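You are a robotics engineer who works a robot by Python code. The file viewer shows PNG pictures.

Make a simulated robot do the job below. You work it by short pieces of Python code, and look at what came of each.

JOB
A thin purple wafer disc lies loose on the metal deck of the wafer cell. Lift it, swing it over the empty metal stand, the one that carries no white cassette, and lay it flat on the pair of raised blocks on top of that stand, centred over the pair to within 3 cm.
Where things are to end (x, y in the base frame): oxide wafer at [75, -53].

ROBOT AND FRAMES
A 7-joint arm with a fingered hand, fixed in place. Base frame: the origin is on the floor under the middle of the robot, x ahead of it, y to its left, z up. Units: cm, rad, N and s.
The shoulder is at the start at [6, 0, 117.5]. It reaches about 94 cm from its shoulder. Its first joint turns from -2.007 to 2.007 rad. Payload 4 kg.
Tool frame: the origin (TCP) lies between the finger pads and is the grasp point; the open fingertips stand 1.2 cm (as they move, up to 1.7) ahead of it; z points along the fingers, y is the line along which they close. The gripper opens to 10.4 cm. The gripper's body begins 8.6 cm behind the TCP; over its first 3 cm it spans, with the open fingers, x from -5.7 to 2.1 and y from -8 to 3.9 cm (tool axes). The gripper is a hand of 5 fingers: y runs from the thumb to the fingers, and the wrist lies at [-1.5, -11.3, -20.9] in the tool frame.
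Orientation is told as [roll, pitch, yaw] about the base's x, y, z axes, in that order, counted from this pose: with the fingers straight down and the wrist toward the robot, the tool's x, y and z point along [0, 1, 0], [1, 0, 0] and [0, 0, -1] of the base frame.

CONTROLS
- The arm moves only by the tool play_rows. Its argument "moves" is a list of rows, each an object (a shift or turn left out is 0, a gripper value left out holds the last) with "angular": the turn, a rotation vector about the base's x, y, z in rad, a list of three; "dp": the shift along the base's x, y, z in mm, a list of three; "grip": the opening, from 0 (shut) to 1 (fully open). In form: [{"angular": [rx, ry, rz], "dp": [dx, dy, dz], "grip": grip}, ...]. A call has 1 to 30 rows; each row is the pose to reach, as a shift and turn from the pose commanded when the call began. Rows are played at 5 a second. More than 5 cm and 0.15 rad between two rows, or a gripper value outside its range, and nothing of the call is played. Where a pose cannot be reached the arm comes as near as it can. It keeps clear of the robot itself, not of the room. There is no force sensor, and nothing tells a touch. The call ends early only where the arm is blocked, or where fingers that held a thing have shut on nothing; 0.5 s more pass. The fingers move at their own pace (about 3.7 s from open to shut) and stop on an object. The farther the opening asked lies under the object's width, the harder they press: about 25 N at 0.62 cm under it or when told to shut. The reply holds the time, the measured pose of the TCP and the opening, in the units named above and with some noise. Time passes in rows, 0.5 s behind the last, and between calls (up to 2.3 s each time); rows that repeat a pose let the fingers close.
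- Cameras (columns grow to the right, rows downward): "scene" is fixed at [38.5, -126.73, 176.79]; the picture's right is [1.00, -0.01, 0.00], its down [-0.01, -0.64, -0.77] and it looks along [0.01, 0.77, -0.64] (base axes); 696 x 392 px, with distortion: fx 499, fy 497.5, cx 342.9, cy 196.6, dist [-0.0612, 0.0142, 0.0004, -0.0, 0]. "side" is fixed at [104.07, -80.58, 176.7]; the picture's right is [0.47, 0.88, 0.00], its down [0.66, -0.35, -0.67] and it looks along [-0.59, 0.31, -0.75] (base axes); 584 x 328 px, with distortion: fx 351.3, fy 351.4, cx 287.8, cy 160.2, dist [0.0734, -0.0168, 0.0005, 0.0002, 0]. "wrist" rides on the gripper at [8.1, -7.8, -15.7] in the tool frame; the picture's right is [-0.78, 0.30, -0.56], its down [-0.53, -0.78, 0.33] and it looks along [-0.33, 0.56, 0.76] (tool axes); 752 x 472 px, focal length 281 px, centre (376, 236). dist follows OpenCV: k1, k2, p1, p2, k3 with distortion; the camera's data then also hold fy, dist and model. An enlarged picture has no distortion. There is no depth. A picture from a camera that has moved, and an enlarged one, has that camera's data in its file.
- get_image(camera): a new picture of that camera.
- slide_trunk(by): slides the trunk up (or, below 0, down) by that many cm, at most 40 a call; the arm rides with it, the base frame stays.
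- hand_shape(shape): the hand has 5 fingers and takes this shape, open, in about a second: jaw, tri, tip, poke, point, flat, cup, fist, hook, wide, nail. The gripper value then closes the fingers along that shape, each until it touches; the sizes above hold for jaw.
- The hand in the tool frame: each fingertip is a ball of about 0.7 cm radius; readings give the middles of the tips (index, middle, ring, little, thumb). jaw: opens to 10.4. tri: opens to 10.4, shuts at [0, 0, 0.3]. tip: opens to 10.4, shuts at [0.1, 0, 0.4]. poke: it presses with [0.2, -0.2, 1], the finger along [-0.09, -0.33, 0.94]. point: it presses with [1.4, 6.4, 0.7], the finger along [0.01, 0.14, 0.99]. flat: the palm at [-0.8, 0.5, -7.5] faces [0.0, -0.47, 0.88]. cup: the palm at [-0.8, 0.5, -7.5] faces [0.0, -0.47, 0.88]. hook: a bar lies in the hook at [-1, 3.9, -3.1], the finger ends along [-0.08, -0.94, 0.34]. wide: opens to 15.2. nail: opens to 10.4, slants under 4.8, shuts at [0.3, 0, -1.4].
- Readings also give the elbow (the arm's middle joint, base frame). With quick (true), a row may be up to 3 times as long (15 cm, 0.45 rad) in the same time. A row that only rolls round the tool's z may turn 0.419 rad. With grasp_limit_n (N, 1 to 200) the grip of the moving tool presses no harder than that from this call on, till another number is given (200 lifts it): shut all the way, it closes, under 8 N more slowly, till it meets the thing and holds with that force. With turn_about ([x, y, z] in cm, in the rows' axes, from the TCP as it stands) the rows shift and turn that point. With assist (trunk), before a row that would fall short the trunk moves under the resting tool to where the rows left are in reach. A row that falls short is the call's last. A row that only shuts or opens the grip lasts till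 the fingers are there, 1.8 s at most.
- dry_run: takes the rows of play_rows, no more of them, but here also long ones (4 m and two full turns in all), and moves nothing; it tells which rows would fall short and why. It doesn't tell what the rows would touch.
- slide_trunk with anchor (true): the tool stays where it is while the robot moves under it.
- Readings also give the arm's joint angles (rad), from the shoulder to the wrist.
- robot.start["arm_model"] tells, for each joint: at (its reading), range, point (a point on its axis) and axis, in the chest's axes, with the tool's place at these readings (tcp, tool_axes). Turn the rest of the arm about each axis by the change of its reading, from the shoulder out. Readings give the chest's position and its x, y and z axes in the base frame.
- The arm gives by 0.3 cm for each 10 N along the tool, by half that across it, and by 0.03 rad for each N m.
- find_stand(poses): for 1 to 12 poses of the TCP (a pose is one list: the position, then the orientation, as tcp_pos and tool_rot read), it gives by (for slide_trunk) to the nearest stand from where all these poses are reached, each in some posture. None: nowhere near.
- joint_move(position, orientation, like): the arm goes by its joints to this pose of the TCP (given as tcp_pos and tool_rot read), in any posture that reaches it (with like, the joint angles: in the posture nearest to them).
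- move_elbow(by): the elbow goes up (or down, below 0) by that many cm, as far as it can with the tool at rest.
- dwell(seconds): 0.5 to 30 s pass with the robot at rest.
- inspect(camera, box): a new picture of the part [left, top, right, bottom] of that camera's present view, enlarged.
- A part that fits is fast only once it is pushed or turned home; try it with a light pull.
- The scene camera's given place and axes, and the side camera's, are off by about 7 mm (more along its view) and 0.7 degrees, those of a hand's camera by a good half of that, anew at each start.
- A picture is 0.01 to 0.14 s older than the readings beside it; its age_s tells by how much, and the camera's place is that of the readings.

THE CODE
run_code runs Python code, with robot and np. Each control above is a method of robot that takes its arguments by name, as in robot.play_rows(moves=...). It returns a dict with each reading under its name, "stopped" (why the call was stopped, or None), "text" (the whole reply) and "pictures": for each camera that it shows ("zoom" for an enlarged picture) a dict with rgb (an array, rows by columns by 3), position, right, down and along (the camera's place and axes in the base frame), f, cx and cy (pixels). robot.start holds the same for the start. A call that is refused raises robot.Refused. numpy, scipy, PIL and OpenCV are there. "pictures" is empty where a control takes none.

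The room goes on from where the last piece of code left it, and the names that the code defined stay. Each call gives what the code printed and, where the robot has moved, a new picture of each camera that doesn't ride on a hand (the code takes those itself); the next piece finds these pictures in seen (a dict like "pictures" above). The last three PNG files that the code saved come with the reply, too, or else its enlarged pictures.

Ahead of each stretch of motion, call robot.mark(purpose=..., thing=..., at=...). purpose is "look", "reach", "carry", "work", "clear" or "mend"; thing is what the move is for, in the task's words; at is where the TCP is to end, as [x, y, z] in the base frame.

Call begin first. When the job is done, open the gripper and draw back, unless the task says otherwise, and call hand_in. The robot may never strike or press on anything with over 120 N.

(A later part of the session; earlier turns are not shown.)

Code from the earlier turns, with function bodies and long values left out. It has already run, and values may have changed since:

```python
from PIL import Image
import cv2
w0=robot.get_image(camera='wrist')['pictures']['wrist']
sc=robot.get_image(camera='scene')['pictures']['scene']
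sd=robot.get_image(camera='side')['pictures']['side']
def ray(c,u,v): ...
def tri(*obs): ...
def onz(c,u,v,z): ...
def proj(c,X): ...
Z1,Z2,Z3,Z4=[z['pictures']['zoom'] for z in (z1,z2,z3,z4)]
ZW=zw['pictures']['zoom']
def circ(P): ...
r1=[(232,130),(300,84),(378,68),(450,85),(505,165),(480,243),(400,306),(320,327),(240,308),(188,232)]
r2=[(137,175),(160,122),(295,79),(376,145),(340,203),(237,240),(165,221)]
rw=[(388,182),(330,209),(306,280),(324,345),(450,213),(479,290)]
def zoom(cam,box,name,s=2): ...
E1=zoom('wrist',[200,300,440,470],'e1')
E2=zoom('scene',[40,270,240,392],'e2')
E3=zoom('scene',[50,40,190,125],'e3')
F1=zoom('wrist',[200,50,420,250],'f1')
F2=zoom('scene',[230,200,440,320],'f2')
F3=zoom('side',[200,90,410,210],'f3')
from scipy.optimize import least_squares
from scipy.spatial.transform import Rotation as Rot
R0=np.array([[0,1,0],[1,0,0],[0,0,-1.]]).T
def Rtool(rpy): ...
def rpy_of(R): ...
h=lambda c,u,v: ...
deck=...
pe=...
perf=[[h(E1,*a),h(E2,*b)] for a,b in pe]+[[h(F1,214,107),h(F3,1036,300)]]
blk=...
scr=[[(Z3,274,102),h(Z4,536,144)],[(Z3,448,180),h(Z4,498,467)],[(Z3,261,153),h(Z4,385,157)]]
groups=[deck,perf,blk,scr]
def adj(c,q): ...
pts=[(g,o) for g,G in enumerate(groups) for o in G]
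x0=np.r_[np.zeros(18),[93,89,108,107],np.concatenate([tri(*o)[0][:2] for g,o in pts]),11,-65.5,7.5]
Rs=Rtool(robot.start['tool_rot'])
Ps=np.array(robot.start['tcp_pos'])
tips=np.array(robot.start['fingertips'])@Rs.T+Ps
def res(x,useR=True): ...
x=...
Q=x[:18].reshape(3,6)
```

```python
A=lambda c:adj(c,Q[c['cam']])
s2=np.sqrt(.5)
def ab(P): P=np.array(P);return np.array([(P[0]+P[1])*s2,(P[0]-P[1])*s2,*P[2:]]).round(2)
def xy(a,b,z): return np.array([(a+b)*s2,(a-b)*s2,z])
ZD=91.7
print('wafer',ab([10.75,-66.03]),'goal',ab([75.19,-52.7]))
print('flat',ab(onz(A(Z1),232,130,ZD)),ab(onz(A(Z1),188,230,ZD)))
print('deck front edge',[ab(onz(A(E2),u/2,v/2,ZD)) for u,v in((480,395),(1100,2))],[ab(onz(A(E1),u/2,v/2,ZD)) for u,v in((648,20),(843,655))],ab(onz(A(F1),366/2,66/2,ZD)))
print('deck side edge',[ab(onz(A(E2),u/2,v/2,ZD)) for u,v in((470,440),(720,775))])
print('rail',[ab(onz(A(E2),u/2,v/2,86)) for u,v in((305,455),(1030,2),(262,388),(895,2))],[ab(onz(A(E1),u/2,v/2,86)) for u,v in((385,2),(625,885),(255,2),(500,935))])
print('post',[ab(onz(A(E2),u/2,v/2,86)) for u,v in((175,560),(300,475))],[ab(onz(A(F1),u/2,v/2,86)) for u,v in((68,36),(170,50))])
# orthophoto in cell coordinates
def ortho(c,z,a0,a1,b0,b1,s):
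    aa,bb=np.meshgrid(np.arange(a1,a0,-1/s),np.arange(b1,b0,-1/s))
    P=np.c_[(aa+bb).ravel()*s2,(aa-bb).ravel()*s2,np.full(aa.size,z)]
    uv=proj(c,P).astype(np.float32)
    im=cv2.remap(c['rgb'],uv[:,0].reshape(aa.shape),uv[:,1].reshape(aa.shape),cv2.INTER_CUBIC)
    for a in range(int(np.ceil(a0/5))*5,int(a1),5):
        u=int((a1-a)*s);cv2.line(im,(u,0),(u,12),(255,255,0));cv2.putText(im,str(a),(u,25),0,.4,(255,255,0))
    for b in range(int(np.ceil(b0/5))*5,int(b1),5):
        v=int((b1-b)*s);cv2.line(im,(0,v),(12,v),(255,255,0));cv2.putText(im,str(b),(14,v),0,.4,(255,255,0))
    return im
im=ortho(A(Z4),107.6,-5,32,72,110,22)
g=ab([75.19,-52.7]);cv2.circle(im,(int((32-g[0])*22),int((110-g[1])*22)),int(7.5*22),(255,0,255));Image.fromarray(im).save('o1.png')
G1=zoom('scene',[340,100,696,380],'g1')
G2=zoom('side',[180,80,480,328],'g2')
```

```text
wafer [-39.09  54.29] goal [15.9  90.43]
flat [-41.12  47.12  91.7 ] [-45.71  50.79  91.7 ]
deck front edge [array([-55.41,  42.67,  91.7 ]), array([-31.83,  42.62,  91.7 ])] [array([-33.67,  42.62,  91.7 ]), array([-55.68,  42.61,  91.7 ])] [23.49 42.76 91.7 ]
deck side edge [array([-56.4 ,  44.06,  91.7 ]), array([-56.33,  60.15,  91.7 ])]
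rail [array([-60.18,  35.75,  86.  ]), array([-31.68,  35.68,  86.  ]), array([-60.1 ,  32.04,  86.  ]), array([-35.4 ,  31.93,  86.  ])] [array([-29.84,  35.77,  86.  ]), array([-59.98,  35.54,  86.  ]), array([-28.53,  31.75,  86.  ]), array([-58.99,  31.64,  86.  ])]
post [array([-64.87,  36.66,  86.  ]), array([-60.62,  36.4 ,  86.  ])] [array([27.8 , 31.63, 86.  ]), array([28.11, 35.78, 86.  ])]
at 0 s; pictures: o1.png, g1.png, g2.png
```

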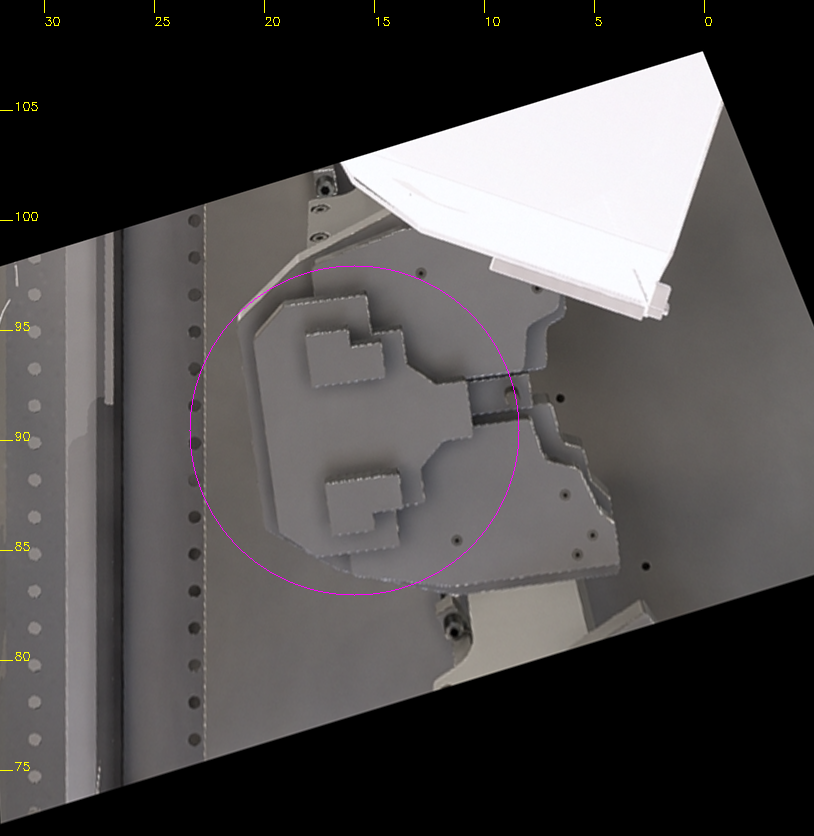

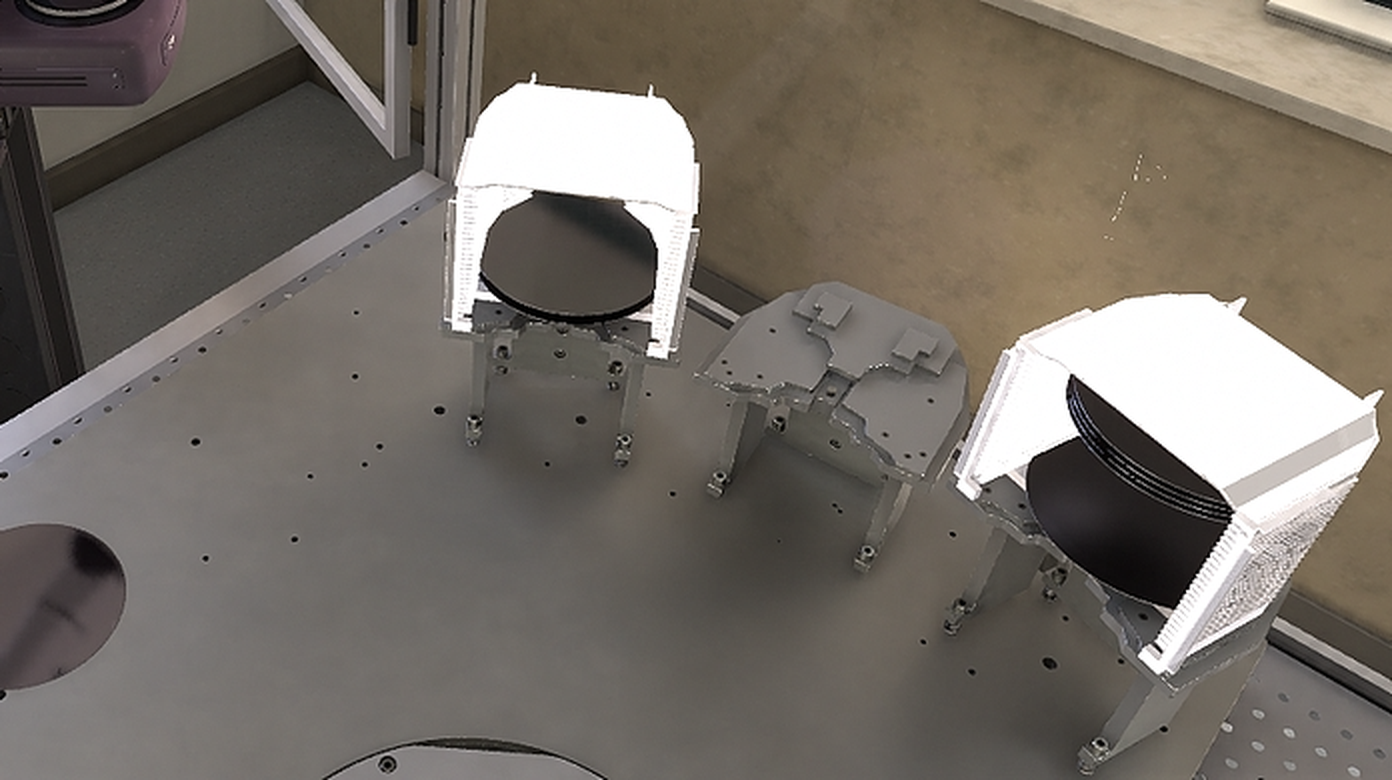

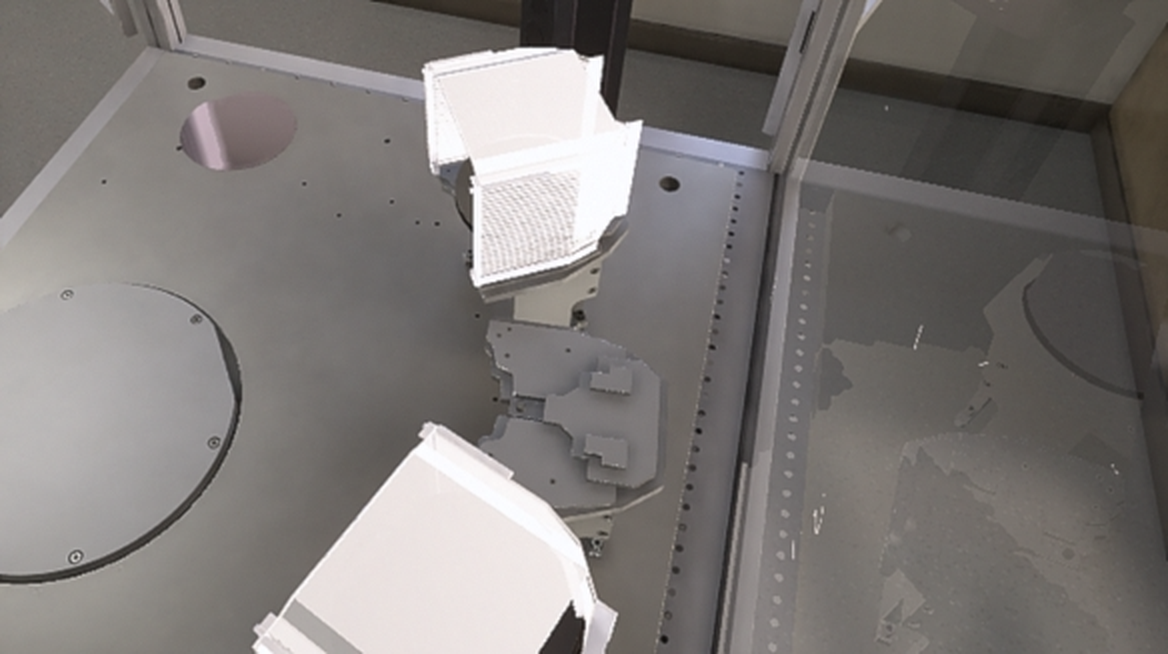

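```python
G1['cam']=0;G2['cam']=1
H=lambda c,u,v:(A(c),u/2,v/2)
for n,p,q in [('finL',(534,73),(752,62)),('finR',(651,87),(832,193)),('frontL',(458,186),(392,80)),('frontR',(697,212),(490,312)),('sideR',(698,165),(642,298))]:
    X,e=tri(H(G1,*p),H(F3,*q));print(n,ab(X),e)
print('holes real/mirror',[ab(onz(A(Z4),u/2,v/2,85.95)) for u,v in((874,257),(1098,270),(1102,228),(837,482),(1077,497))])
K1=zoom('scene',[350,115,470,235],'k1');K1['cam']=0
K2=zoom('side',[260,90,370,200],'k2');K2['cam']=1
K3=zoom('wrist',[330,10,540,160],'k3');K3['cam']=2
```

```text
finL [  8.02  62.24 121.12] [0.0, 0.0]
finR [ 13.01  69.72 121.03] [0.07, 0.07]
frontL [ -7.05  68.14 121.2 ] [0.08, 0.08]
frontR [  1.56  81.68 122.02] [0.27, 0.27]
sideR [  6.89  78.27 121.23] [0.12, 0.12]
holes real/mirror [array([25.22, 72.67, 85.95]), array([34.75, 70.44, 85.95]), array([34.75, 68.21, 85.95]), array([25.23, 83.71, 85.95]), array([34.75, 81.48, 85.95])]
at 0 s; pictures: k1.png, k2.png, k3.png
```

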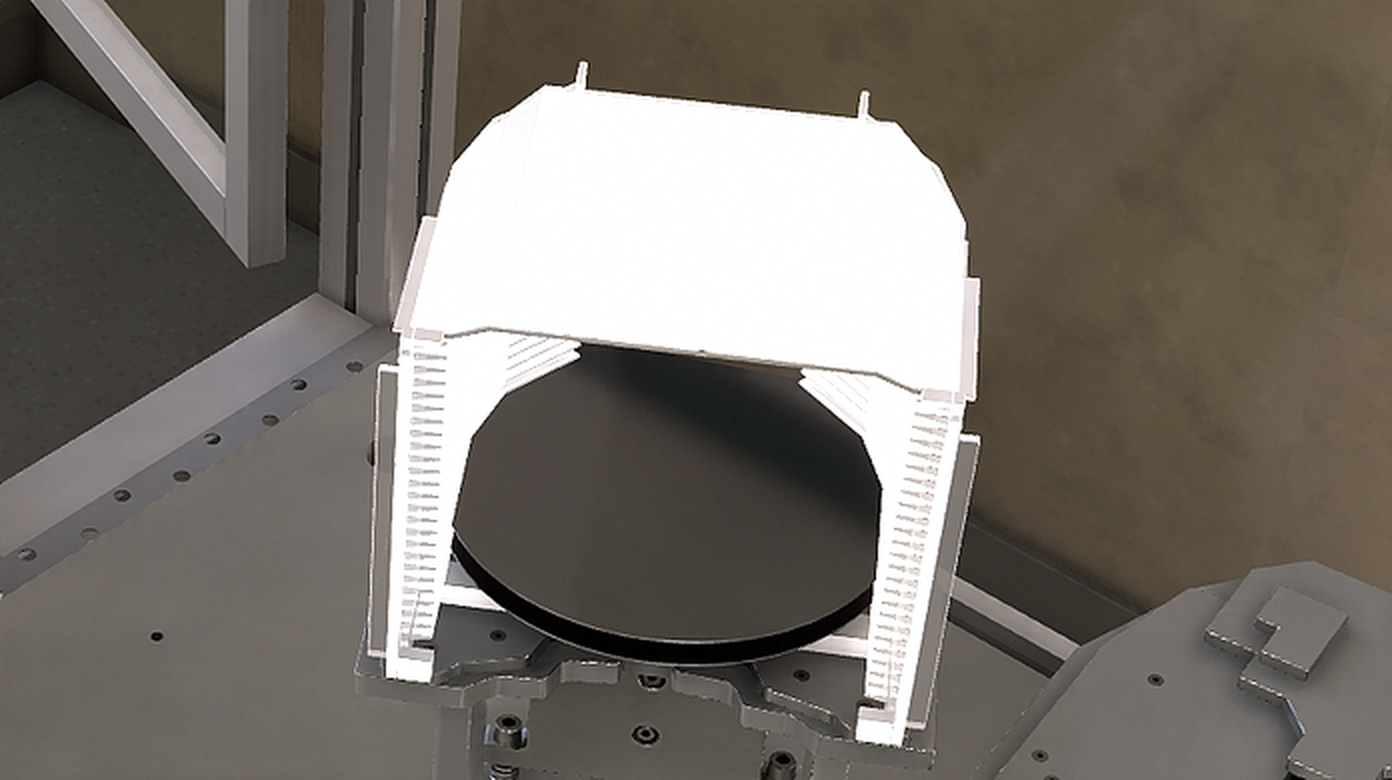

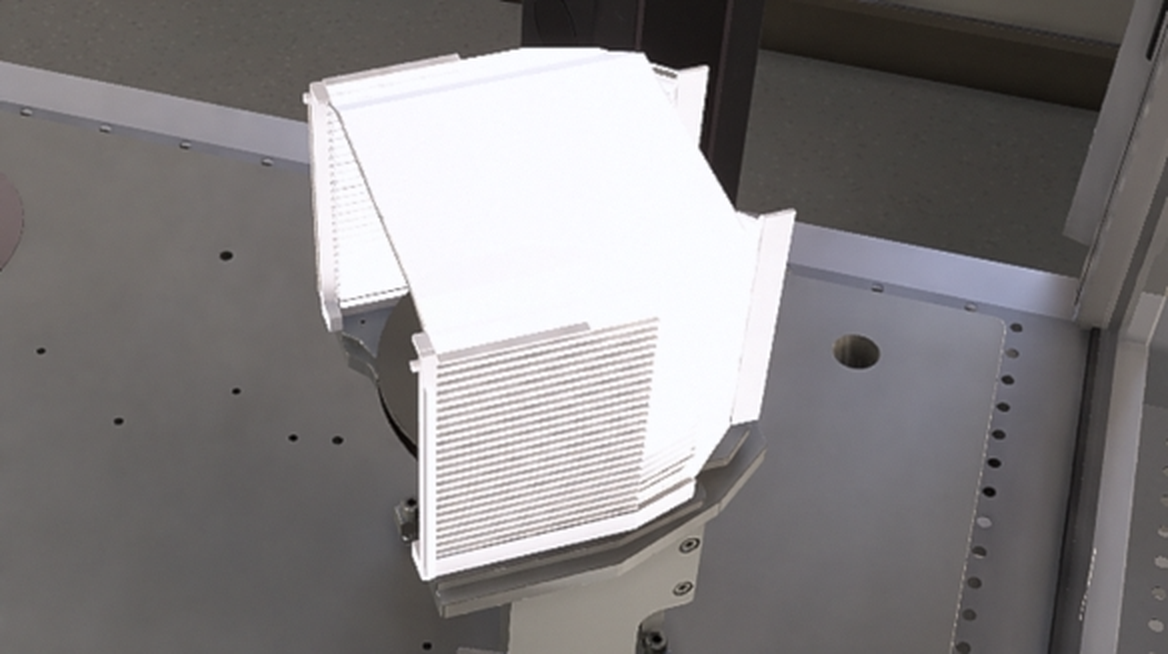

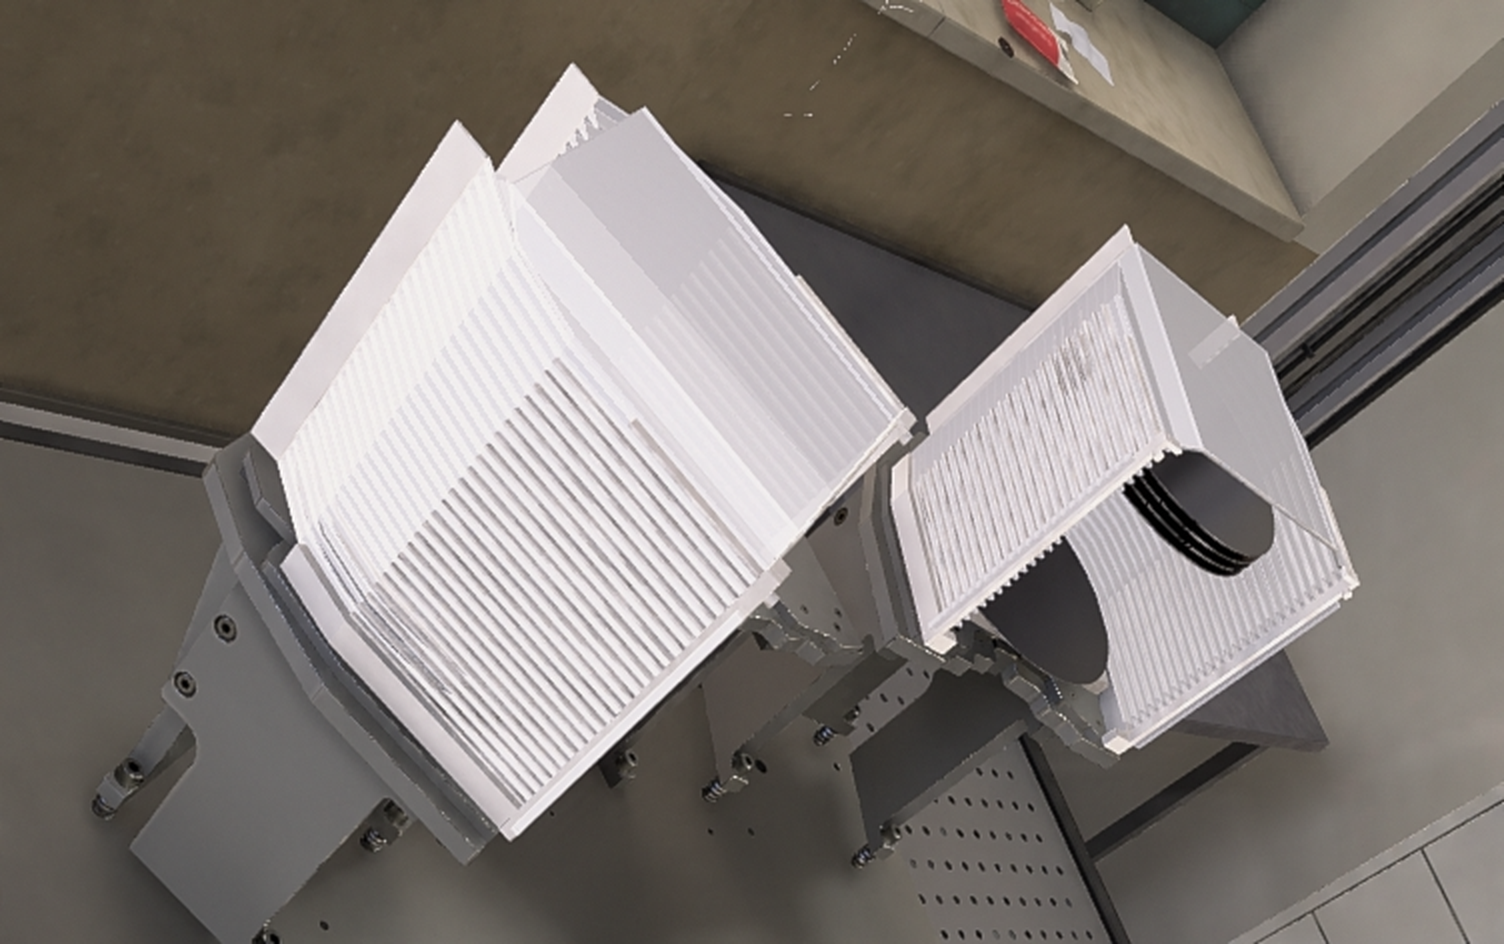

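```python
M=robot.start['arm_model'];q0=np.array(M['at']);RG=np.array(M['range']);PT=np.array(M['point']);AX=np.array(M['axis']);AX/=np.linalg.norm(AX,axis=1)[:,None]
T0=np.array(M['tcp']);TA=Rot.from_matrix(np.array(M['tool_axes']).T).as_matrix()
def fk(q,cz=117.5):
    R=np.eye(3);t=np.zeros(3);P=[]
    for i in range(7):
        P.append(R@PT[i]+t)
        Ri=Rot.from_rotvec(AX[i]*(q[i]-q0[i])).as_matrix()
        t=t+R@(PT[i]-Ri@PT[i]);R=R@Ri
    o=np.array([-.04,-.13,cz]);return R@T0+t+o,R@TA,np.array(P)+o
ah=np.array([s2,s2,0]);bh=np.array([s2,-s2,0]);Zh=np.array([0,0,1.])
def Rsup(psi,p,r=0):
    # thumb up; heading psi from +b toward +a; pitch p down; roll r lifts the camera side
    B=np.c_[-ah,-Zh,bh]
    return Rot.from_rotvec(Zh*np.radians(psi)).as_matrix()@B@Rot.from_euler('x',-np.radians(p)).as_matrix()@Rot.from_euler('z',-np.radians(r)).as_matrix()
print(np.linalg.det(Rsup(0,0)),Rsup(0,20,10).round(2))
Wt=TA.T@(PT[5]-T0);print(Wt)
def ik(P,R,sw,cz,qs):
    W=P+R@Wt;S=np.array([6,0,cz]);d=W-S;L=np.linalg.norm(d);u=d/L
    if L>70: return None
    up=Zh-u*u[2];up/=np.linalg.norm(up);lf=np.cross(up,u)
    E=S+d/2+np.sqrt(35**2-L*L/4)*(np.cos(sw)*up+np.sin(sw)*lf)
    def f(q):
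        p,r,J=fk(q,cz);return np.r_[p-P,30*Rot.from_matrix(r@R.T).as_rotvec(),.3*(J[3]-E)]
    s=least_squares(f,qs,method='lm');return (s.x+np.pi)%(2*np.pi)-np.pi,s.cost,L
for name,P,R in [('drag',xy(-39,46,91),Rsup(0,75)),('pinch',xy(-37,40.5,91.7),Rsup(0,0)),('pinch-20',xy(-36,40.5,91.7),Rsup(-20,0)),('mid',xy(-5,60,125),Rsup(0,15)),('place',xy(19,83.5,112),Rsup(-10,20))]:
  for cz in (117.5,135):
    print(name,cz)
    W=P+R@Wt;az=np.arctan2(W[1],W[0]-6)
    for sw in (-.8,-.4,0,.4,.8):
        o=ik(P,R,sw,cz,np.array([-az,.9,0,1.2,0,1,2.5]))
        if o: print('  ',sw,o[0].round(2),round(o[1],3),round(o[2],1))
```

```text
1.0 [[-0.65 -0.36  0.66]
 [-0.74  0.12 -0.66]
 [ 0.16 -0.93 -0.34]]
[ -1.50746725 -11.33808364 -20.91824806]
drag 117.5
   -0.8 [ 1.83  1.32  0.83  0.89 -1.01  1.57  2.78] 0.0 63.2
   -0.4 [ 1.69  1.22  0.43  0.89 -0.64  1.45  2.66] 0.0 63.2
   0 [ 1.51  1.18  0.    0.89 -0.26  1.37  2.51] 0.0 63.2
   0.4 [ 1.33  1.22 -0.43  0.89  0.14  1.36  2.33] 0.0 63.2
   0.8 [ 1.18  1.32 -0.83  0.89  0.53  1.42  2.17] 0.0 63.2
drag 135
   -0.8 [ 1.74  1.66  0.75  0.64 -1.08  1.39  2.74] 0.0 66.4
   -0.4 [ 1.63  1.59  0.38  0.64 -0.68  1.29  2.66] 0.0 66.4
   0 [ 1.51  1.57  0.    0.64 -0.27  1.24  2.54] 0.0 66.4
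   0.4 [ 1.39  1.59 -0.38  0.64  0.16  1.23  2.41] 0.0 66.4
   0.8 [ 1.28  1.66 -0.75  0.64  0.58  1.27  2.29] 0.0 66.4
pinch 117.5
   -0.8 [2.6  1.27 0.79 1.75 0.72 0.27 0.9 ] 0.0 45.0
   -0.4 [ 2.33  1.09  0.43  1.75 -1.79 -0.54 -2.64] 0.0 45.0
   0 [1.99 1.03 0.   1.75 1.64 0.84 0.47] 0.0 45.0
   0.4 [ 1.65  1.09 -0.43  1.75  1.86  1.14  0.53] 0.0 45.0
   0.8 [ 1.37  1.27 -0.79  1.75  2.08  1.43  0.66] 0.0 45.0
pinch 135
   -0.8 [ 2.47  1.67  0.61  1.41 -2.13 -0.36 -2.71] 0.0 53.3
   -0.4 [ 2.24  1.55  0.32  1.41 -1.67 -0.6  -2.89] 0.0 53.3
   0 [ 1.99  1.51 -0.    1.41  1.77  0.86  0.27] 0.0 53.3
   0.4 [ 1.73  1.55 -0.32  1.41  2.02  1.11  0.37] 0.0 53.3
   0.8 [ 1.5   1.67 -0.61  1.41  2.27  1.33  0.52] 0.0 53.3
pinch-20 117.5
   -0.8 [ 2.55  1.23  0.78  1.97 -0.4  -0.34  2.3 ] 0.0 38.8
   -0.4 [ 2.25  1.04  0.43  1.97 -0.78 -0.53  2.96] 0.0 38.8
   0 [ 1.86  0.97  0.    1.97 -0.86 -0.78 -2.95] 0.0 38.8
   0.4 [ 1.48  1.04 -0.43  1.97 -0.81 -1.03 -2.66] 0.0 38.8
   0.8 [ 1.18  1.23 -0.78  1.97  2.44  1.26  0.74] 0.0 38.8
pinch-20 135
   -0.8 [ 2.41  1.65  0.57  1.62 -0.79 -0.48  2.52] 0.0 48.1
   -0.4 [ 2.15  1.53  0.3   1.62 -0.82 -0.7   2.88] 0.0 48.1
   0 [ 1.86  1.49  0.    1.62 -0.74 -0.9  -3.11] 0.0 48.1
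   0.4 [ 1.57  1.53 -0.3   1.62 -0.61 -1.08 -2.85] 0.0 48.1
   0.8 [ 1.31  1.65 -0.57  1.62 -0.45 -1.23 -2.57] 0.0 48.1
mid 117.5
   -0.8 [ 2.07  0.66  1.57  1.71 -0.97  0.86 -2.64] 0.0 45.9
   -0.4 [ 1.96  0.36  1.21  1.71 -0.46  0.66 -2.97] 0.0 45.9
   0 [0.99 0.17 0.01 1.71 0.21 0.62 2.81] 0.0 45.9
   0.4 [ 0.01  0.36 -1.21  1.71  0.8   0.77  2.4 ] 0.0 45.9
   0.8 [-0.1   0.66 -1.57  1.71  1.19  1.02  2.19] 0.0 45.9
mid 135
   -0.8 [ 1.88  0.86  1.22  1.93 -1.55  0.57 -2.16] 0.0 39.8
   -0.4 [ 1.62  0.58  0.79  1.93 -1.17  0.25 -2.33] 0.0 39.8
   0 [0.99 0.44 0.   1.93 0.83 0.16 2.16] 0.0 39.8
   0.4 [ 0.36  0.57 -0.78  1.93  1.47  0.47  1.73] 0.0 39.8
   0.8 [ 0.09  0.85 -1.22  1.93  1.7   0.8   1.74] 0.0 39.8
place 117.5
   -0.8 [ 0.69  1.22  0.85  0.5  -1.15  1.13 -2.42] 0.0 67.9
   -0.4 [ 0.6   1.16  0.43  0.5  -0.73  1.05 -2.48] 0.0 67.9
   0 [ 0.5   1.14  0.    0.5  -0.29  1.   -2.58] 0.0 67.9
   0.4 [ 0.39  1.16 -0.43  0.5   0.16  0.99 -2.7 ] 0.0 67.9
   0.8 [ 0.31  1.22 -0.85  0.5   0.6   1.03 -2.81] 0.0 67.9
place 135
   -0.8 [ 0.71  1.44  0.81  0.59 -1.3   0.88 -2.23] 0.0 66.9
   -0.4 [ 0.61  1.37  0.41  0.59 -0.87  0.77 -2.31] 0.0 66.9
   0 [ 0.5   1.35  0.    0.59 -0.38  0.71 -2.45] 0.0 66.9
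   0.4 [ 0.38  1.37 -0.41  0.59  0.14  0.69 -2.63] 0.0 66.9
   0.8 [ 0.28  1.44 -0.81  0.59  0.65  0.74 -2.79] 0.0 66.9
at 0 s; pictures: none, as the robot has not moved
```

```python
def readings(n=10):
    L=[robot.get_image(camera='side') for _ in range(n)]
    return {k:np.mean([l[k] for l in L],0) for k in('tcp_pos','tool_rot','fingertips','finger_gap','joint angles','elbow','chest position') if k in L[0]},L
m,L=readings();print(L[0].keys());print(m); 
if 'tcp_pos' in m: print(np.std([l['tcp_pos'] for l in L],0),np.std([l['fingertips'] for l in L],0).mean())
Pc=m.get('tcp_pos',Ps).copy();Rc=Rtool([0,0,0])
def rows(poses):
    out=[]
    for p in poses:
        d={'dp':((p[0]-Pc)*10).tolist(),'angular':Rot.from_matrix(p[1]@Rc.T).as_rotvec().tolist()}
        if len(p)>2 and p[2] is not None: d['grip']=float(np.clip(p[2],0,1))
        out.append(d)
    return out
Rd=Rtool([0,0,np.pi/4])
chain=[(xy(-39.1,54.3,97),Rd),(xy(-39.1,54.3,92.7),Rd),(xy(-39.1,45.8,92.7),Rd),(xy(-39.1,45,98),Rd),(xy(-37,34,100),Rsup(0,0)),(xy(-37,35,91.7),Rsup(0,0)),(xy(-37,40.3,91.7),Rsup(0,0)),(xy(-37,40.3,100),Rsup(0,0)),(xy(-15,48,125),Rsup(0,5)),(xy(12,65,131),Rsup(-5,10)),(xy(19,82,128),Rsup(-10,20)),(xy(19,83.5,112),Rsup(-10,20))]
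print(robot.dry_run(moves=rows(chain)))
```

```text
dict_keys(['stopped', 'text', 'taken', 'pictures'])
{}
{'stopped': None, 'text': 'would fall short: row 1, 2, 3, 5, 6, 7, 8, 9, 10, 11 (row 1: joint 6 at its end (1 is at the shoulder); short by 10.0 cm and 0.192 rad; another posture of the arm reaches the last pose; with assist the robot looks for a place from which the rows are in reach)\nfingertips at the last pose, as now bent (base frame): [[71.1, -44.5, 106.5], [72.5, -43.6, 106.4], [73.7, -42.3, 106.5], [74.0, -40.0, 107.3], [73.9, -47.3, 117.5]]', 'would fall short': 'row 1, 2, 3, 5, 6, 7, 8, 9, 10, 11 (row 1: joint 6 at its end (1 is at the shoulder); short by 10.0 cm and 0.192 rad; another posture of the arm reaches the last pose; with assist the robot looks for a place from which the rows are in reach)', 'fingertips at the last pose, as now bent (base frame)': [[71.1, -44.5, 106.5], [72.5, -43.6, 106.4], [73.7, -42.3, 106.5], [74.0, -40.0, 107.3], [73.9, -47.3, 117.5]], 'pictures': {}}
at 0 s; pictures: scene, side
```

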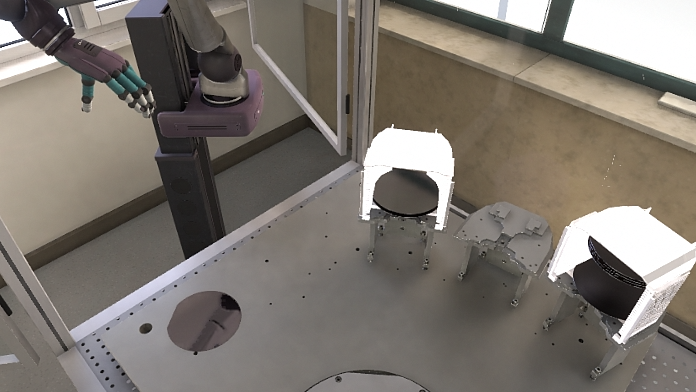

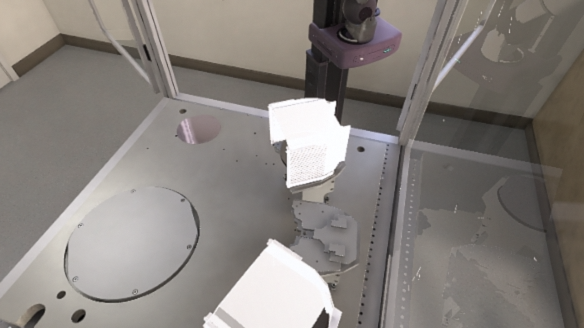

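```python
from scipy.spatial.transform import Slerp
CZ=117.5
Rd=Rtool([0,0,0])
Pd=np.array([10.75+1.2,-66.03,92.7]);Pd2=Pd-8.3*bh
qa=ik(Pd,Rd,0.2,CZ,q0);print(qa)
qb=ik(Pd2+5*Zh,Rd,0.2,CZ,q0);print(qb)
Ppre=xy(-36.5,34,95)
qc=ik(Ppre,Rsup(0,0),.5,CZ,np.array([1.6,1.1,-.4,1.7,-1.28,-1.14,-2.6]));print(qc)
qp=ik(xy(-36.5,40.3,100),Rsup(0,0),.5,CZ,qc[0]);print(qp)
qe=ik(xy(18,78,129),Rsup(-10,15),-.3,CZ,np.array([.6,1.1,.4,.5,-.7,1,-2.5]));print(qe)
def jpath(q1,q2,n):
    return [fk(q1+(q2-q1)*t,CZ) for t in np.linspace(0,1,n+1)[1:]]
def desc(R):
    z=R[:,2];psi=np.degrees(np.arctan2(z@ah,z@bh));p=-np.degrees(np.arcsin(z[2]));r=np.degrees(np.arctan2(R[2,0],-R[2,1]));return np.round([psi,p,r],1)
J1=jpath(qb[0],qc[0],8);J2=jpath(qp[0],qe[0],10)
for P,R,J in J1+J2: print(ab(P),desc(R),'wrist',ab(J[5]),'elbow',ab(J[3]))
chain=[(Pd+5*Zh,Rd),(Pd,Rd),(Pd2,Rd),(Pd2+5*Zh,Rd)]+[j[:2] for j in J1]+[(xy(-36.5,35,91.7),Rsup(0,0)),(xy(-36.5,40.3,91.7),Rsup(0,0)),(xy(-36.5,40.3,100),Rsup(0,0))]+[j[:2] for j in J2]+[(xy(19,83.5,112),Rsup(-10,20))]
print(robot.dry_run(moves=rows(chain))['text'])
```

```text
(array([ 1.60115276,  1.38607879, -0.20251809,  0.49601443,  0.85817547,
        1.4090246 , -1.85594879]), np.float64(2.6644069261885555e-05), np.float64(67.86316325094221))
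(array([ 1.65269897,  1.10303113, -0.22388642,  0.9220137 ,  0.85013568,
        1.38434554, -2.04876442]), np.float64(1.2600124544029123e-05), np.float64(62.69747719843582))
(array([ 1.6680502 ,  1.02580934, -0.57043774,  1.86363666, -1.3524368 ,
       -1.29500482, -2.64167804]), np.float64(8.684871361742802e-06), np.float64(41.73867629649368))
(array([ 1.49154049,  0.92596794, -0.63501388,  1.83637671, -1.33920863,
       -1.23674185, -2.44901125]), np.float64(1.1553954457073541e-05), np.float64(42.50365557402331))
(array([ 0.61215205,  0.8146639 ,  0.37832229,  0.67821987, -0.65632952,
        1.13278595, -2.4927491 ]), np.float64(3.809236911123835e-05), np.float64(66.02604651247199))
[-46.16  39.23  92.22] [-118.7   65.6  -15.5] wrist [-46.88  37.03 115.94] elbow [-19.48  24.32 133.63]
[-53.66  32.    91.01] [-112.7   42.7  -13.4] wrist [-46.16  33.88 113.56] elbow [-19.4   24.17 133.93]
[-59.5   27.62  92.69] [-101.8   23.4   -8.2] wrist [-45.13  30.51 111.49] elbow [-19.32  24.02 134.22]
[-62.5   26.98  95.  ] [-85.8   9.8  -0.6] wrist [-43.78  27.   109.76] elbow [-19.23  23.87 134.52]
[-61.7   29.19  96.11] [-65.4   3.4   7.1] wrist [-42.09  23.42 108.38] elbow [-19.14  23.72 134.81]
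[-56.65  32.29  95.6 ] [-43.    2.5  11. ] wrist [-40.05  19.85 107.36] elbow [-19.05  23.57 135.11]
[-47.77  34.27  94.57] [-20.5   3.1   8.5] wrist [-37.69  16.38 106.68] elbow [-18.95  23.42 135.4 ]
[-36.5  34.   95. ] [ 0. -0. -0.] wrist [-34.99  13.09 106.34] elbow [-18.85  23.26 135.69]
[-37.    48.82 100.64] [1.  1.2 7.8] wrist [-34.31  28.09 112.11] elbow [-11.81  26.85 138.88]
[-35.86  57.5  102.61] [ 0.4  0.8 14.2] wrist [-31.78  36.71 113.52] elbow [ -9.64  27.97 139.19]
[-32.96  65.7  105.63] [-1.2 -0.8 18.6] wrist [-27.48  44.75 115.62] elbow [ -7.4   28.88 139.49]
[-28.4   72.79 109.35] [-3.5 -2.8 20.8] wrist [-21.67  51.78 118.39] elbow [ -5.11  29.58 139.79]
[-22.42  78.34 113.33] [-6.3 -4.3 20.5] wrist [-14.69  57.44 121.81] elbow [ -2.78  30.07 140.09]
[-15.35  82.08 117.22] [-9.3 -4.6 18.1] wrist [ -6.95  61.49 125.81] elbow [ -0.44  30.34 140.38]
[ -7.47  83.92 120.76] [-11.8  -2.9  14.2] wrist [  1.08  63.81 130.3 ] elbow [  1.89  30.39 140.67]
[  0.92  83.84 123.85] [-13.2   1.    9.6] wrist [  8.93  64.43 135.15] elbow [  4.2   30.24 140.96]
[  9.54  81.85 126.54] [-12.7   7.1   4.7] wrist [ 16.19  63.5  140.22] elbow [  6.46  29.89 141.25]
[ 18.  78. 129.] [-10.  15.   0.] wrist [ 22.49  61.26 145.37] elbow [  8.66  29.34 141.53]
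every row is in reach
fingertips at the last pose, as now bent (base frame): [[71.1, -44.5, 106.5], [72.5, -43.6, 106.4], [73.7, -42.3, 106.5], [74.0, -40.0, 107.3], [73.9, -47.3, 117.5]]
at 0 s; pictures: scene, side
```

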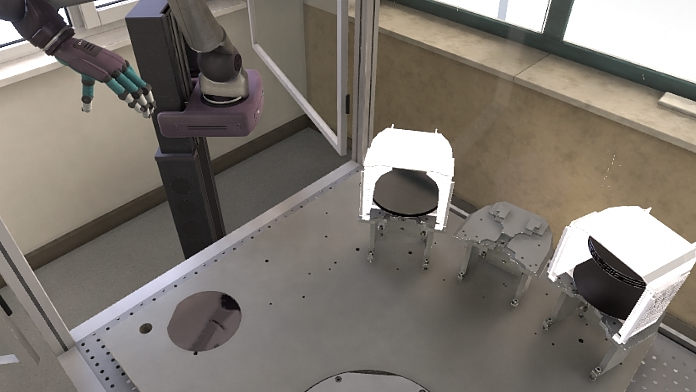

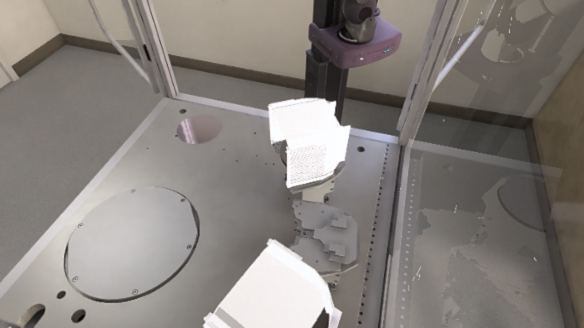

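```python
from scipy.interpolate import CubicSpline,PchipInterpolator
def slerp(R1,R2,t): return Rot.from_rotvec(Rot.from_matrix(R2@R1.T).as_rotvec()*t).as_matrix()@R1
pre=[(Pd+5*Zh,Rd),(Pd,Rd),(Pd2,Rd),(Pd2+5*Zh,Rd)]
Pa=Pd2+5*Zh;Pb=xy(-36.5,35.5,96)
pin=[(xy(-36.5,35.5,91.7),Rsup(0,0)),(xy(-36.5,40.3,91.7),Rsup(0,0)),(xy(-36.5,40.3,100),Rsup(0,0))]
car=[(xy(-25,46,120),Rsup(0,0)),(xy(-5,55,130),Rsup(0,3)),(xy(14,72,131),Rsup(-5,8)),(xy(19,82,126),Rsup(-10,15)),(xy(19,83.5,112),Rsup(-10,20))]
v1=[(Pb,Rsup(0,0))]
v2=[(Pa+(Pb-Pa)*(i+1)/8+Zh*4*np.sin(np.pi*(i+1)/8),J1[i][1]) for i in range(8)]
for v in (v1,v2): print(robot.dry_run(moves=rows(pre+v+pin+car))['text'])
```

```text
would fall short: row 5, 6, 7, 8, 9, 10, 11 (row 5: joint 1, 7 at its end (1 is at the shoulder); short by 7.1 cm and 1.571 rad; another posture of the arm reaches the last pose; with assist the robot looks for a place from which the rows are in reach)
fingertips at the last pose, as now bent (base frame): [[71.1, -44.5, 106.5], [72.5, -43.6, 106.4], [73.7, -42.3, 106.5], [74.0, -40.0, 107.3], [73.9, -47.3, 117.5]]
every row is in reach
fingertips at the last pose, as now bent (base frame): [[71.1, -44.5, 106.5], [72.5, -43.6, 106.4], [73.7, -42.3, 106.5], [74.0, -40.0, 107.3], [73.9, -47.3, 117.5]]
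at 0 s; pictures: scene, side
```

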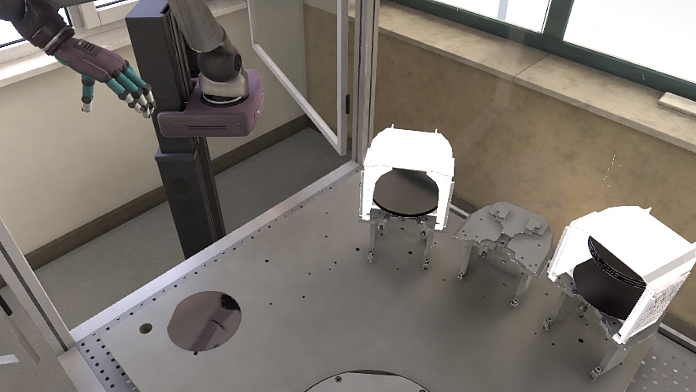

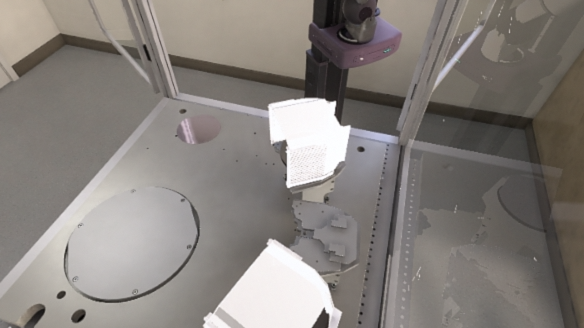

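```python
LOG=[]
def play(poses,**kw):
    global Pc,Rc,last
    r=robot.play_rows(moves=rows(poses),**kw);last=r
    Pc,Rc=np.array(poses[-1][0],float),poses[-1][1];LOG.append((Pc.copy(),Rc.copy(),r))
    print(r['text']);print('stopped',r['stopped'],'err',(np.array(r['tcp_pos'])-Pc).round(2),Rot.from_matrix(Rtool(r['tool_rot'])@Rc.T).as_rotvec().round(3),'ab',ab(r['tcp_pos']))
    return r
def ease(n): t=np.linspace(0,1,n+1)[1:];return t*t*(3-2*t)
def bez(P,t):
    P=[np.array(p,float) for p in P]
    while len(P)>1: P=[a+(b-a)*t for a,b in zip(P,P[1:])]
    return P[0]
Ph=np.array([11.95,-66.03,94.7])
robot.mark(purpose='reach',thing='purple wafer',at=[11.95,-66.03,92.7])
r=play([(bez([Pc,Ph+Zh*14,Ph],t),Rd,1-.4*min(1,t*1.3)) for t in ease(18)])
W1=robot.get_image(camera='wrist')['pictures']['wrist'];Image.fromarray(W1['rgb']).resize((1504,944),Image.LANCZOS).save('w1.png')
S1=zoom('scene',[150,280,266,355],'s1');S1['cam']=0
D1=zoom('side',[152,98,250,152],'d1');D1['cam']=1
```

```text
time_s: 4.8
tcp_pos: [12.08, -66.22, 94.81]
tool_rot: [0.001, 0.001, 0.001]
finger_gap: 6.26
shape: jaw
fingertips: [[0.59, 3.79, 0.35], [-1.15, 3.8, 0.36], [-2.7, 3.98, -0.02], [-4.26, 3.98, -1.2], [0.03, -3.95, 0.32]]
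joint angles: [1.592, 1.34, -0.222, 0.524, 0.871, 1.428, -1.85]
elbow: [5.35, -33.83, 125.46]
joints allow a turn about the tool's z of: [3.316, -0.175]
trunk travel left (down, up): [-75.5, 23.5]
chest position: [0.01, -0.19, 117.59]
chest axes: [[1.0, 0.0, 0.0001], [0.0, 1.0, 0.0018], [-0.0001, -0.0018, 1.0]]
stopped None err [ 0.13 -0.19  0.11] [0.001 0.001 0.001] ab [-38.28  55.37  94.81]
at 5 s; pictures: scene, side, w1.png, s1.png, d1.png
```

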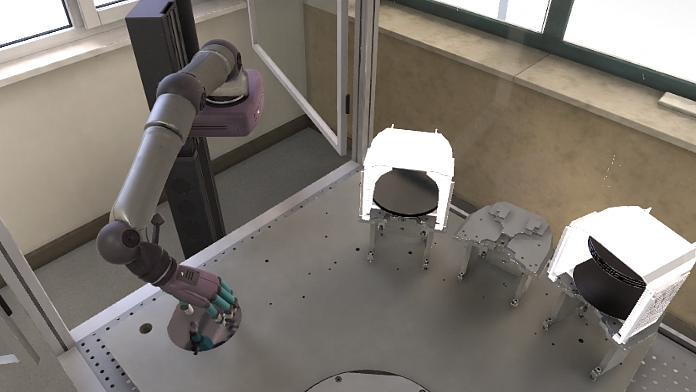

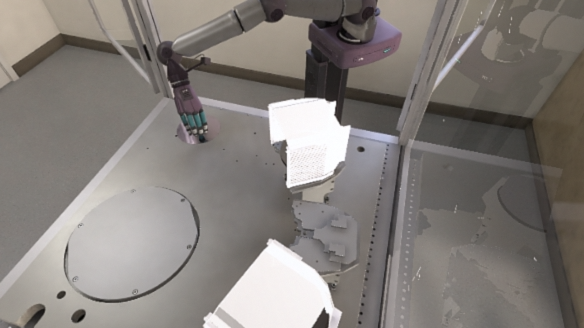

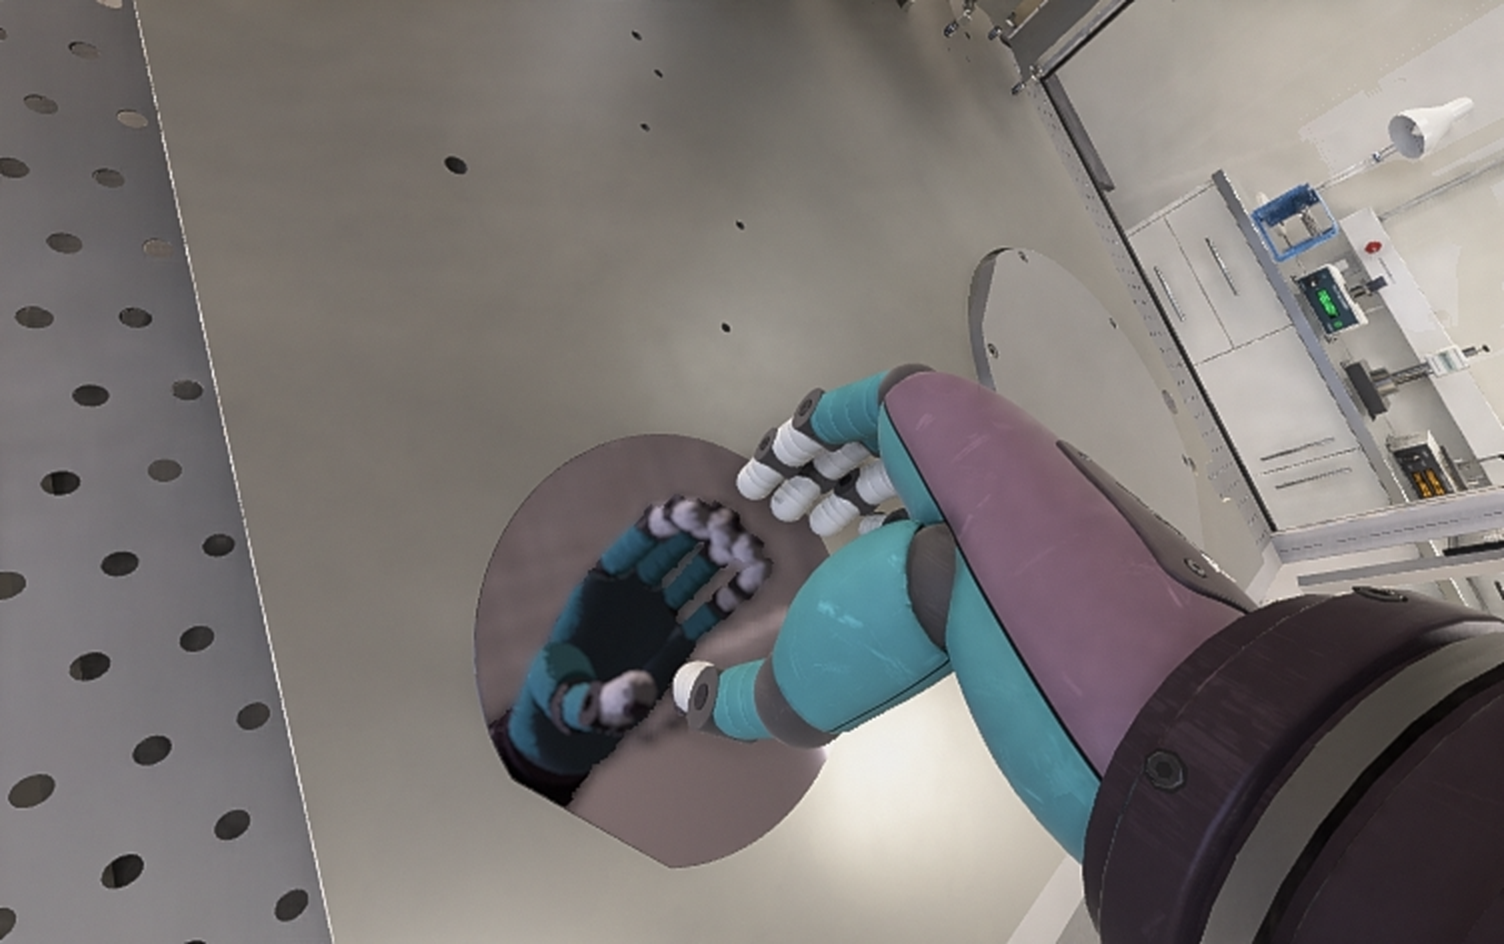

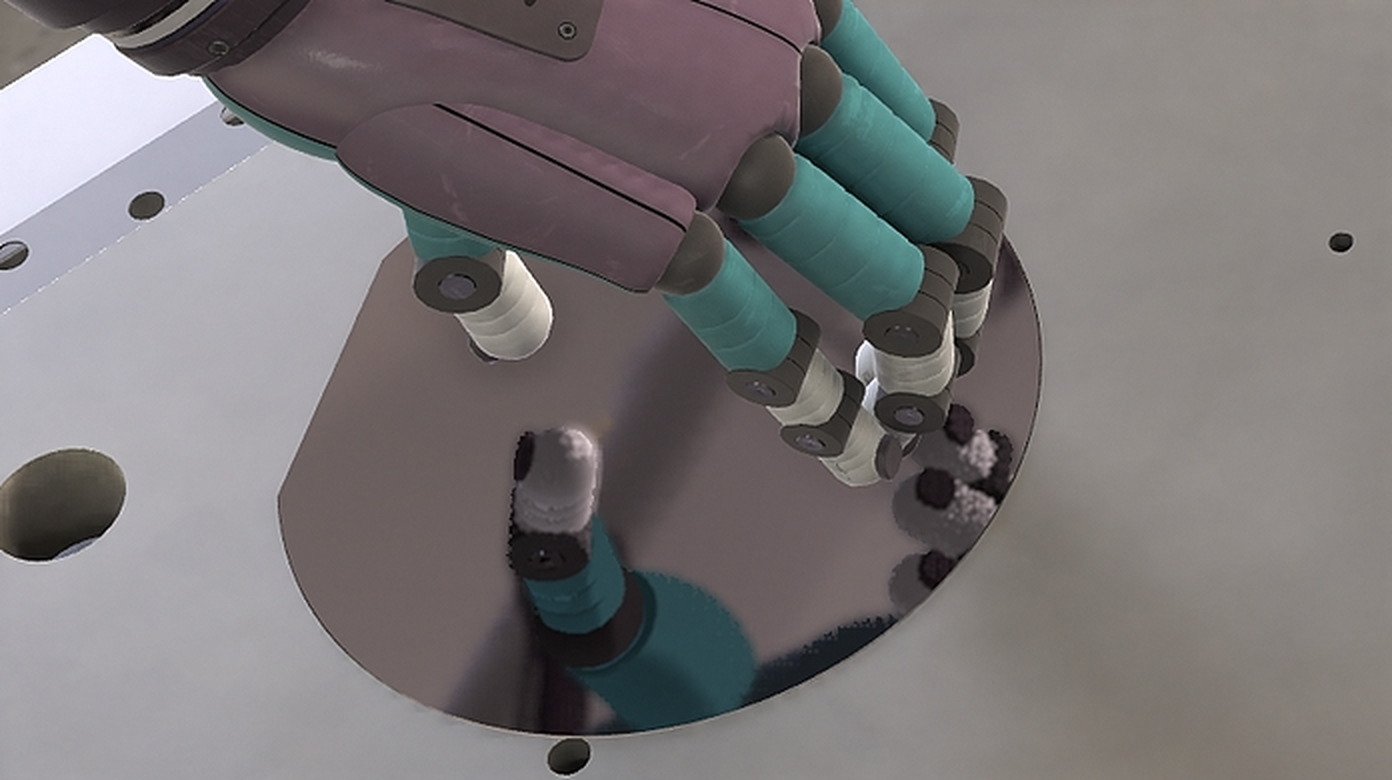

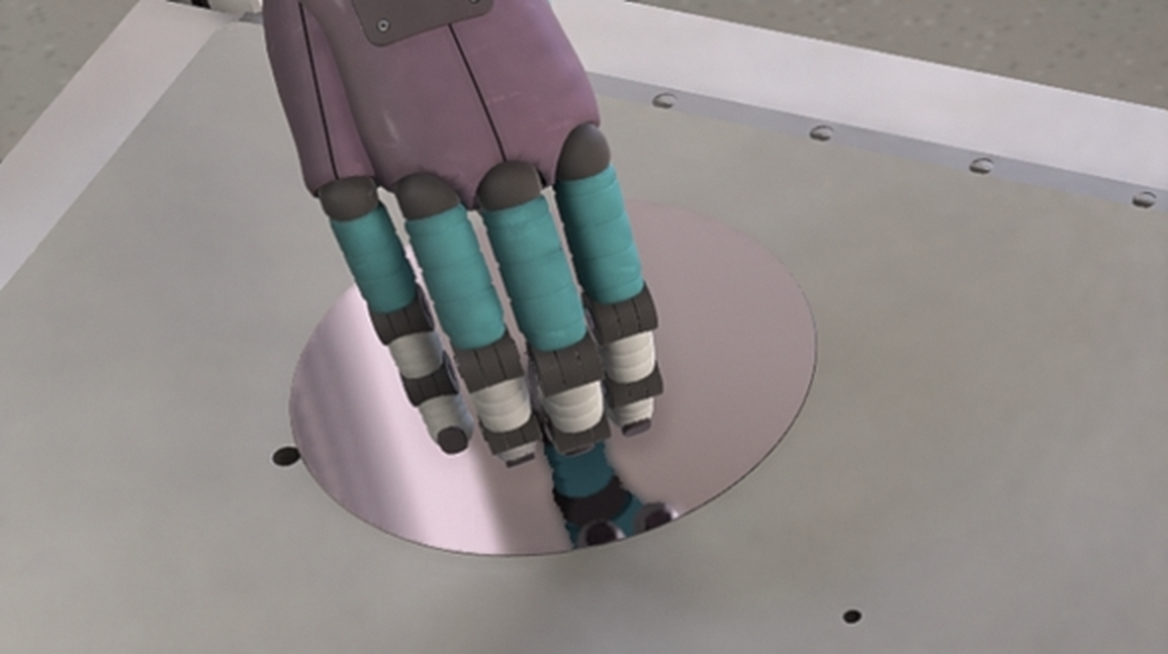

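```python
Pc=Pc+np.array([.12,-.05,.08])  # the start reading was noisy
W1['cam']=2
rw1=[(511,777),(475,640),(520,503),(650,433),(720,446),(670,867),(770,830),(822,762)]
for z in (91.5,91.75,92.0): print(z,circ([onz(A(W1),u/2,v/2,z) for u,v in rw1]),circ([onz(W1,u/2,v/2,z) for u,v in rw1])[:2])
print(W1['position'])
for (u,v),o in (((455,164),h(F1,781,859)),((726,327),(ZW,412,111)),((740,225),h(F1,1013,836))):
    print(tri(H(W1,u,v),(A(o[0]),o[1],o[2])),tri(h(W1,u,v),o))
def tipsW(r): return np.array(r['fingertips'])@Rtool(r['tool_rot']).T+np.array(r['tcp_pos'])
T=tipsW(r);print(T,proj(A(S1),T)*2)
for z in (91.5,91.75,92.0):
    t=T[4].copy();t[2]=2*z-t[2];print(z,proj(A(S1),t)*2-proj(A(S1),T[4])*2)
S2=zoom('scene',[90,200,200,300],'s2');D2=zoom('side',[140,30,240,100],'d2')
W2=zoom('wrist',[300,190,470,380],'w2')
```

```text
91.5 (array([ 10.99, -66.35]), np.float64(7.73), array([-0.01, -0.05,  0.03,  0.03, -0.03,  0.01,  0.05, -0.04])) (array([ 11.13, -66.33]), np.float64(7.61))
91.75 (array([ 10.9 , -66.24]), np.float64(7.63), array([-0.01, -0.05,  0.03,  0.03, -0.03,  0.01,  0.05, -0.04])) (array([ 11.04, -66.22]), np.float64(7.51))
92.0 (array([ 10.81, -66.13]), np.float64(7.53), array([-0.01, -0.05,  0.03,  0.03, -0.03,  0.01,  0.05, -0.04])) (array([ 10.95, -66.11]), np.float64(7.41))
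[  4.35 -57.92 110.55]
(array([ 21.82, -49.79,  91.96]), [0.09, 0.09]) (array([ 22.14, -49.88,  91.65]), [0.08, 0.08])
(array([ 23.68, -61.89,  92.25]), [0.13, 0.13]) (array([ 24.03, -62.03,  91.88]), [0.14, 0.14])
(array([ 30.54, -60.12,  92.13]), [0.12, 0.12]) (array([ 30.88, -60.24,  91.81]), [0.13, 0.13])
[[ 15.86905645 -65.62586094  94.45680035]
 [ 15.88078469 -67.36583921  94.44505036]
 [ 16.06271334 -68.91603729  94.82331998]
 [ 16.06545296 -70.47721455  96.0017588 ]
 [  8.12965366 -66.19363035  94.49398032]] [[901.35864454 305.37458983]
 [887.0385749  378.55044502]
 [879.81392767 433.40495554]
 [856.46252887 465.5285494 ]
 [504.55375381 329.40737427]]
91.5 [[ 57.57937655 177.81110815]]
91.75 [[ 52.9371139  163.47531787]]
92.0 [[ 48.26561242 149.04923505]]
at 5 s; pictures: s2.png, d2.png, w2.png
```

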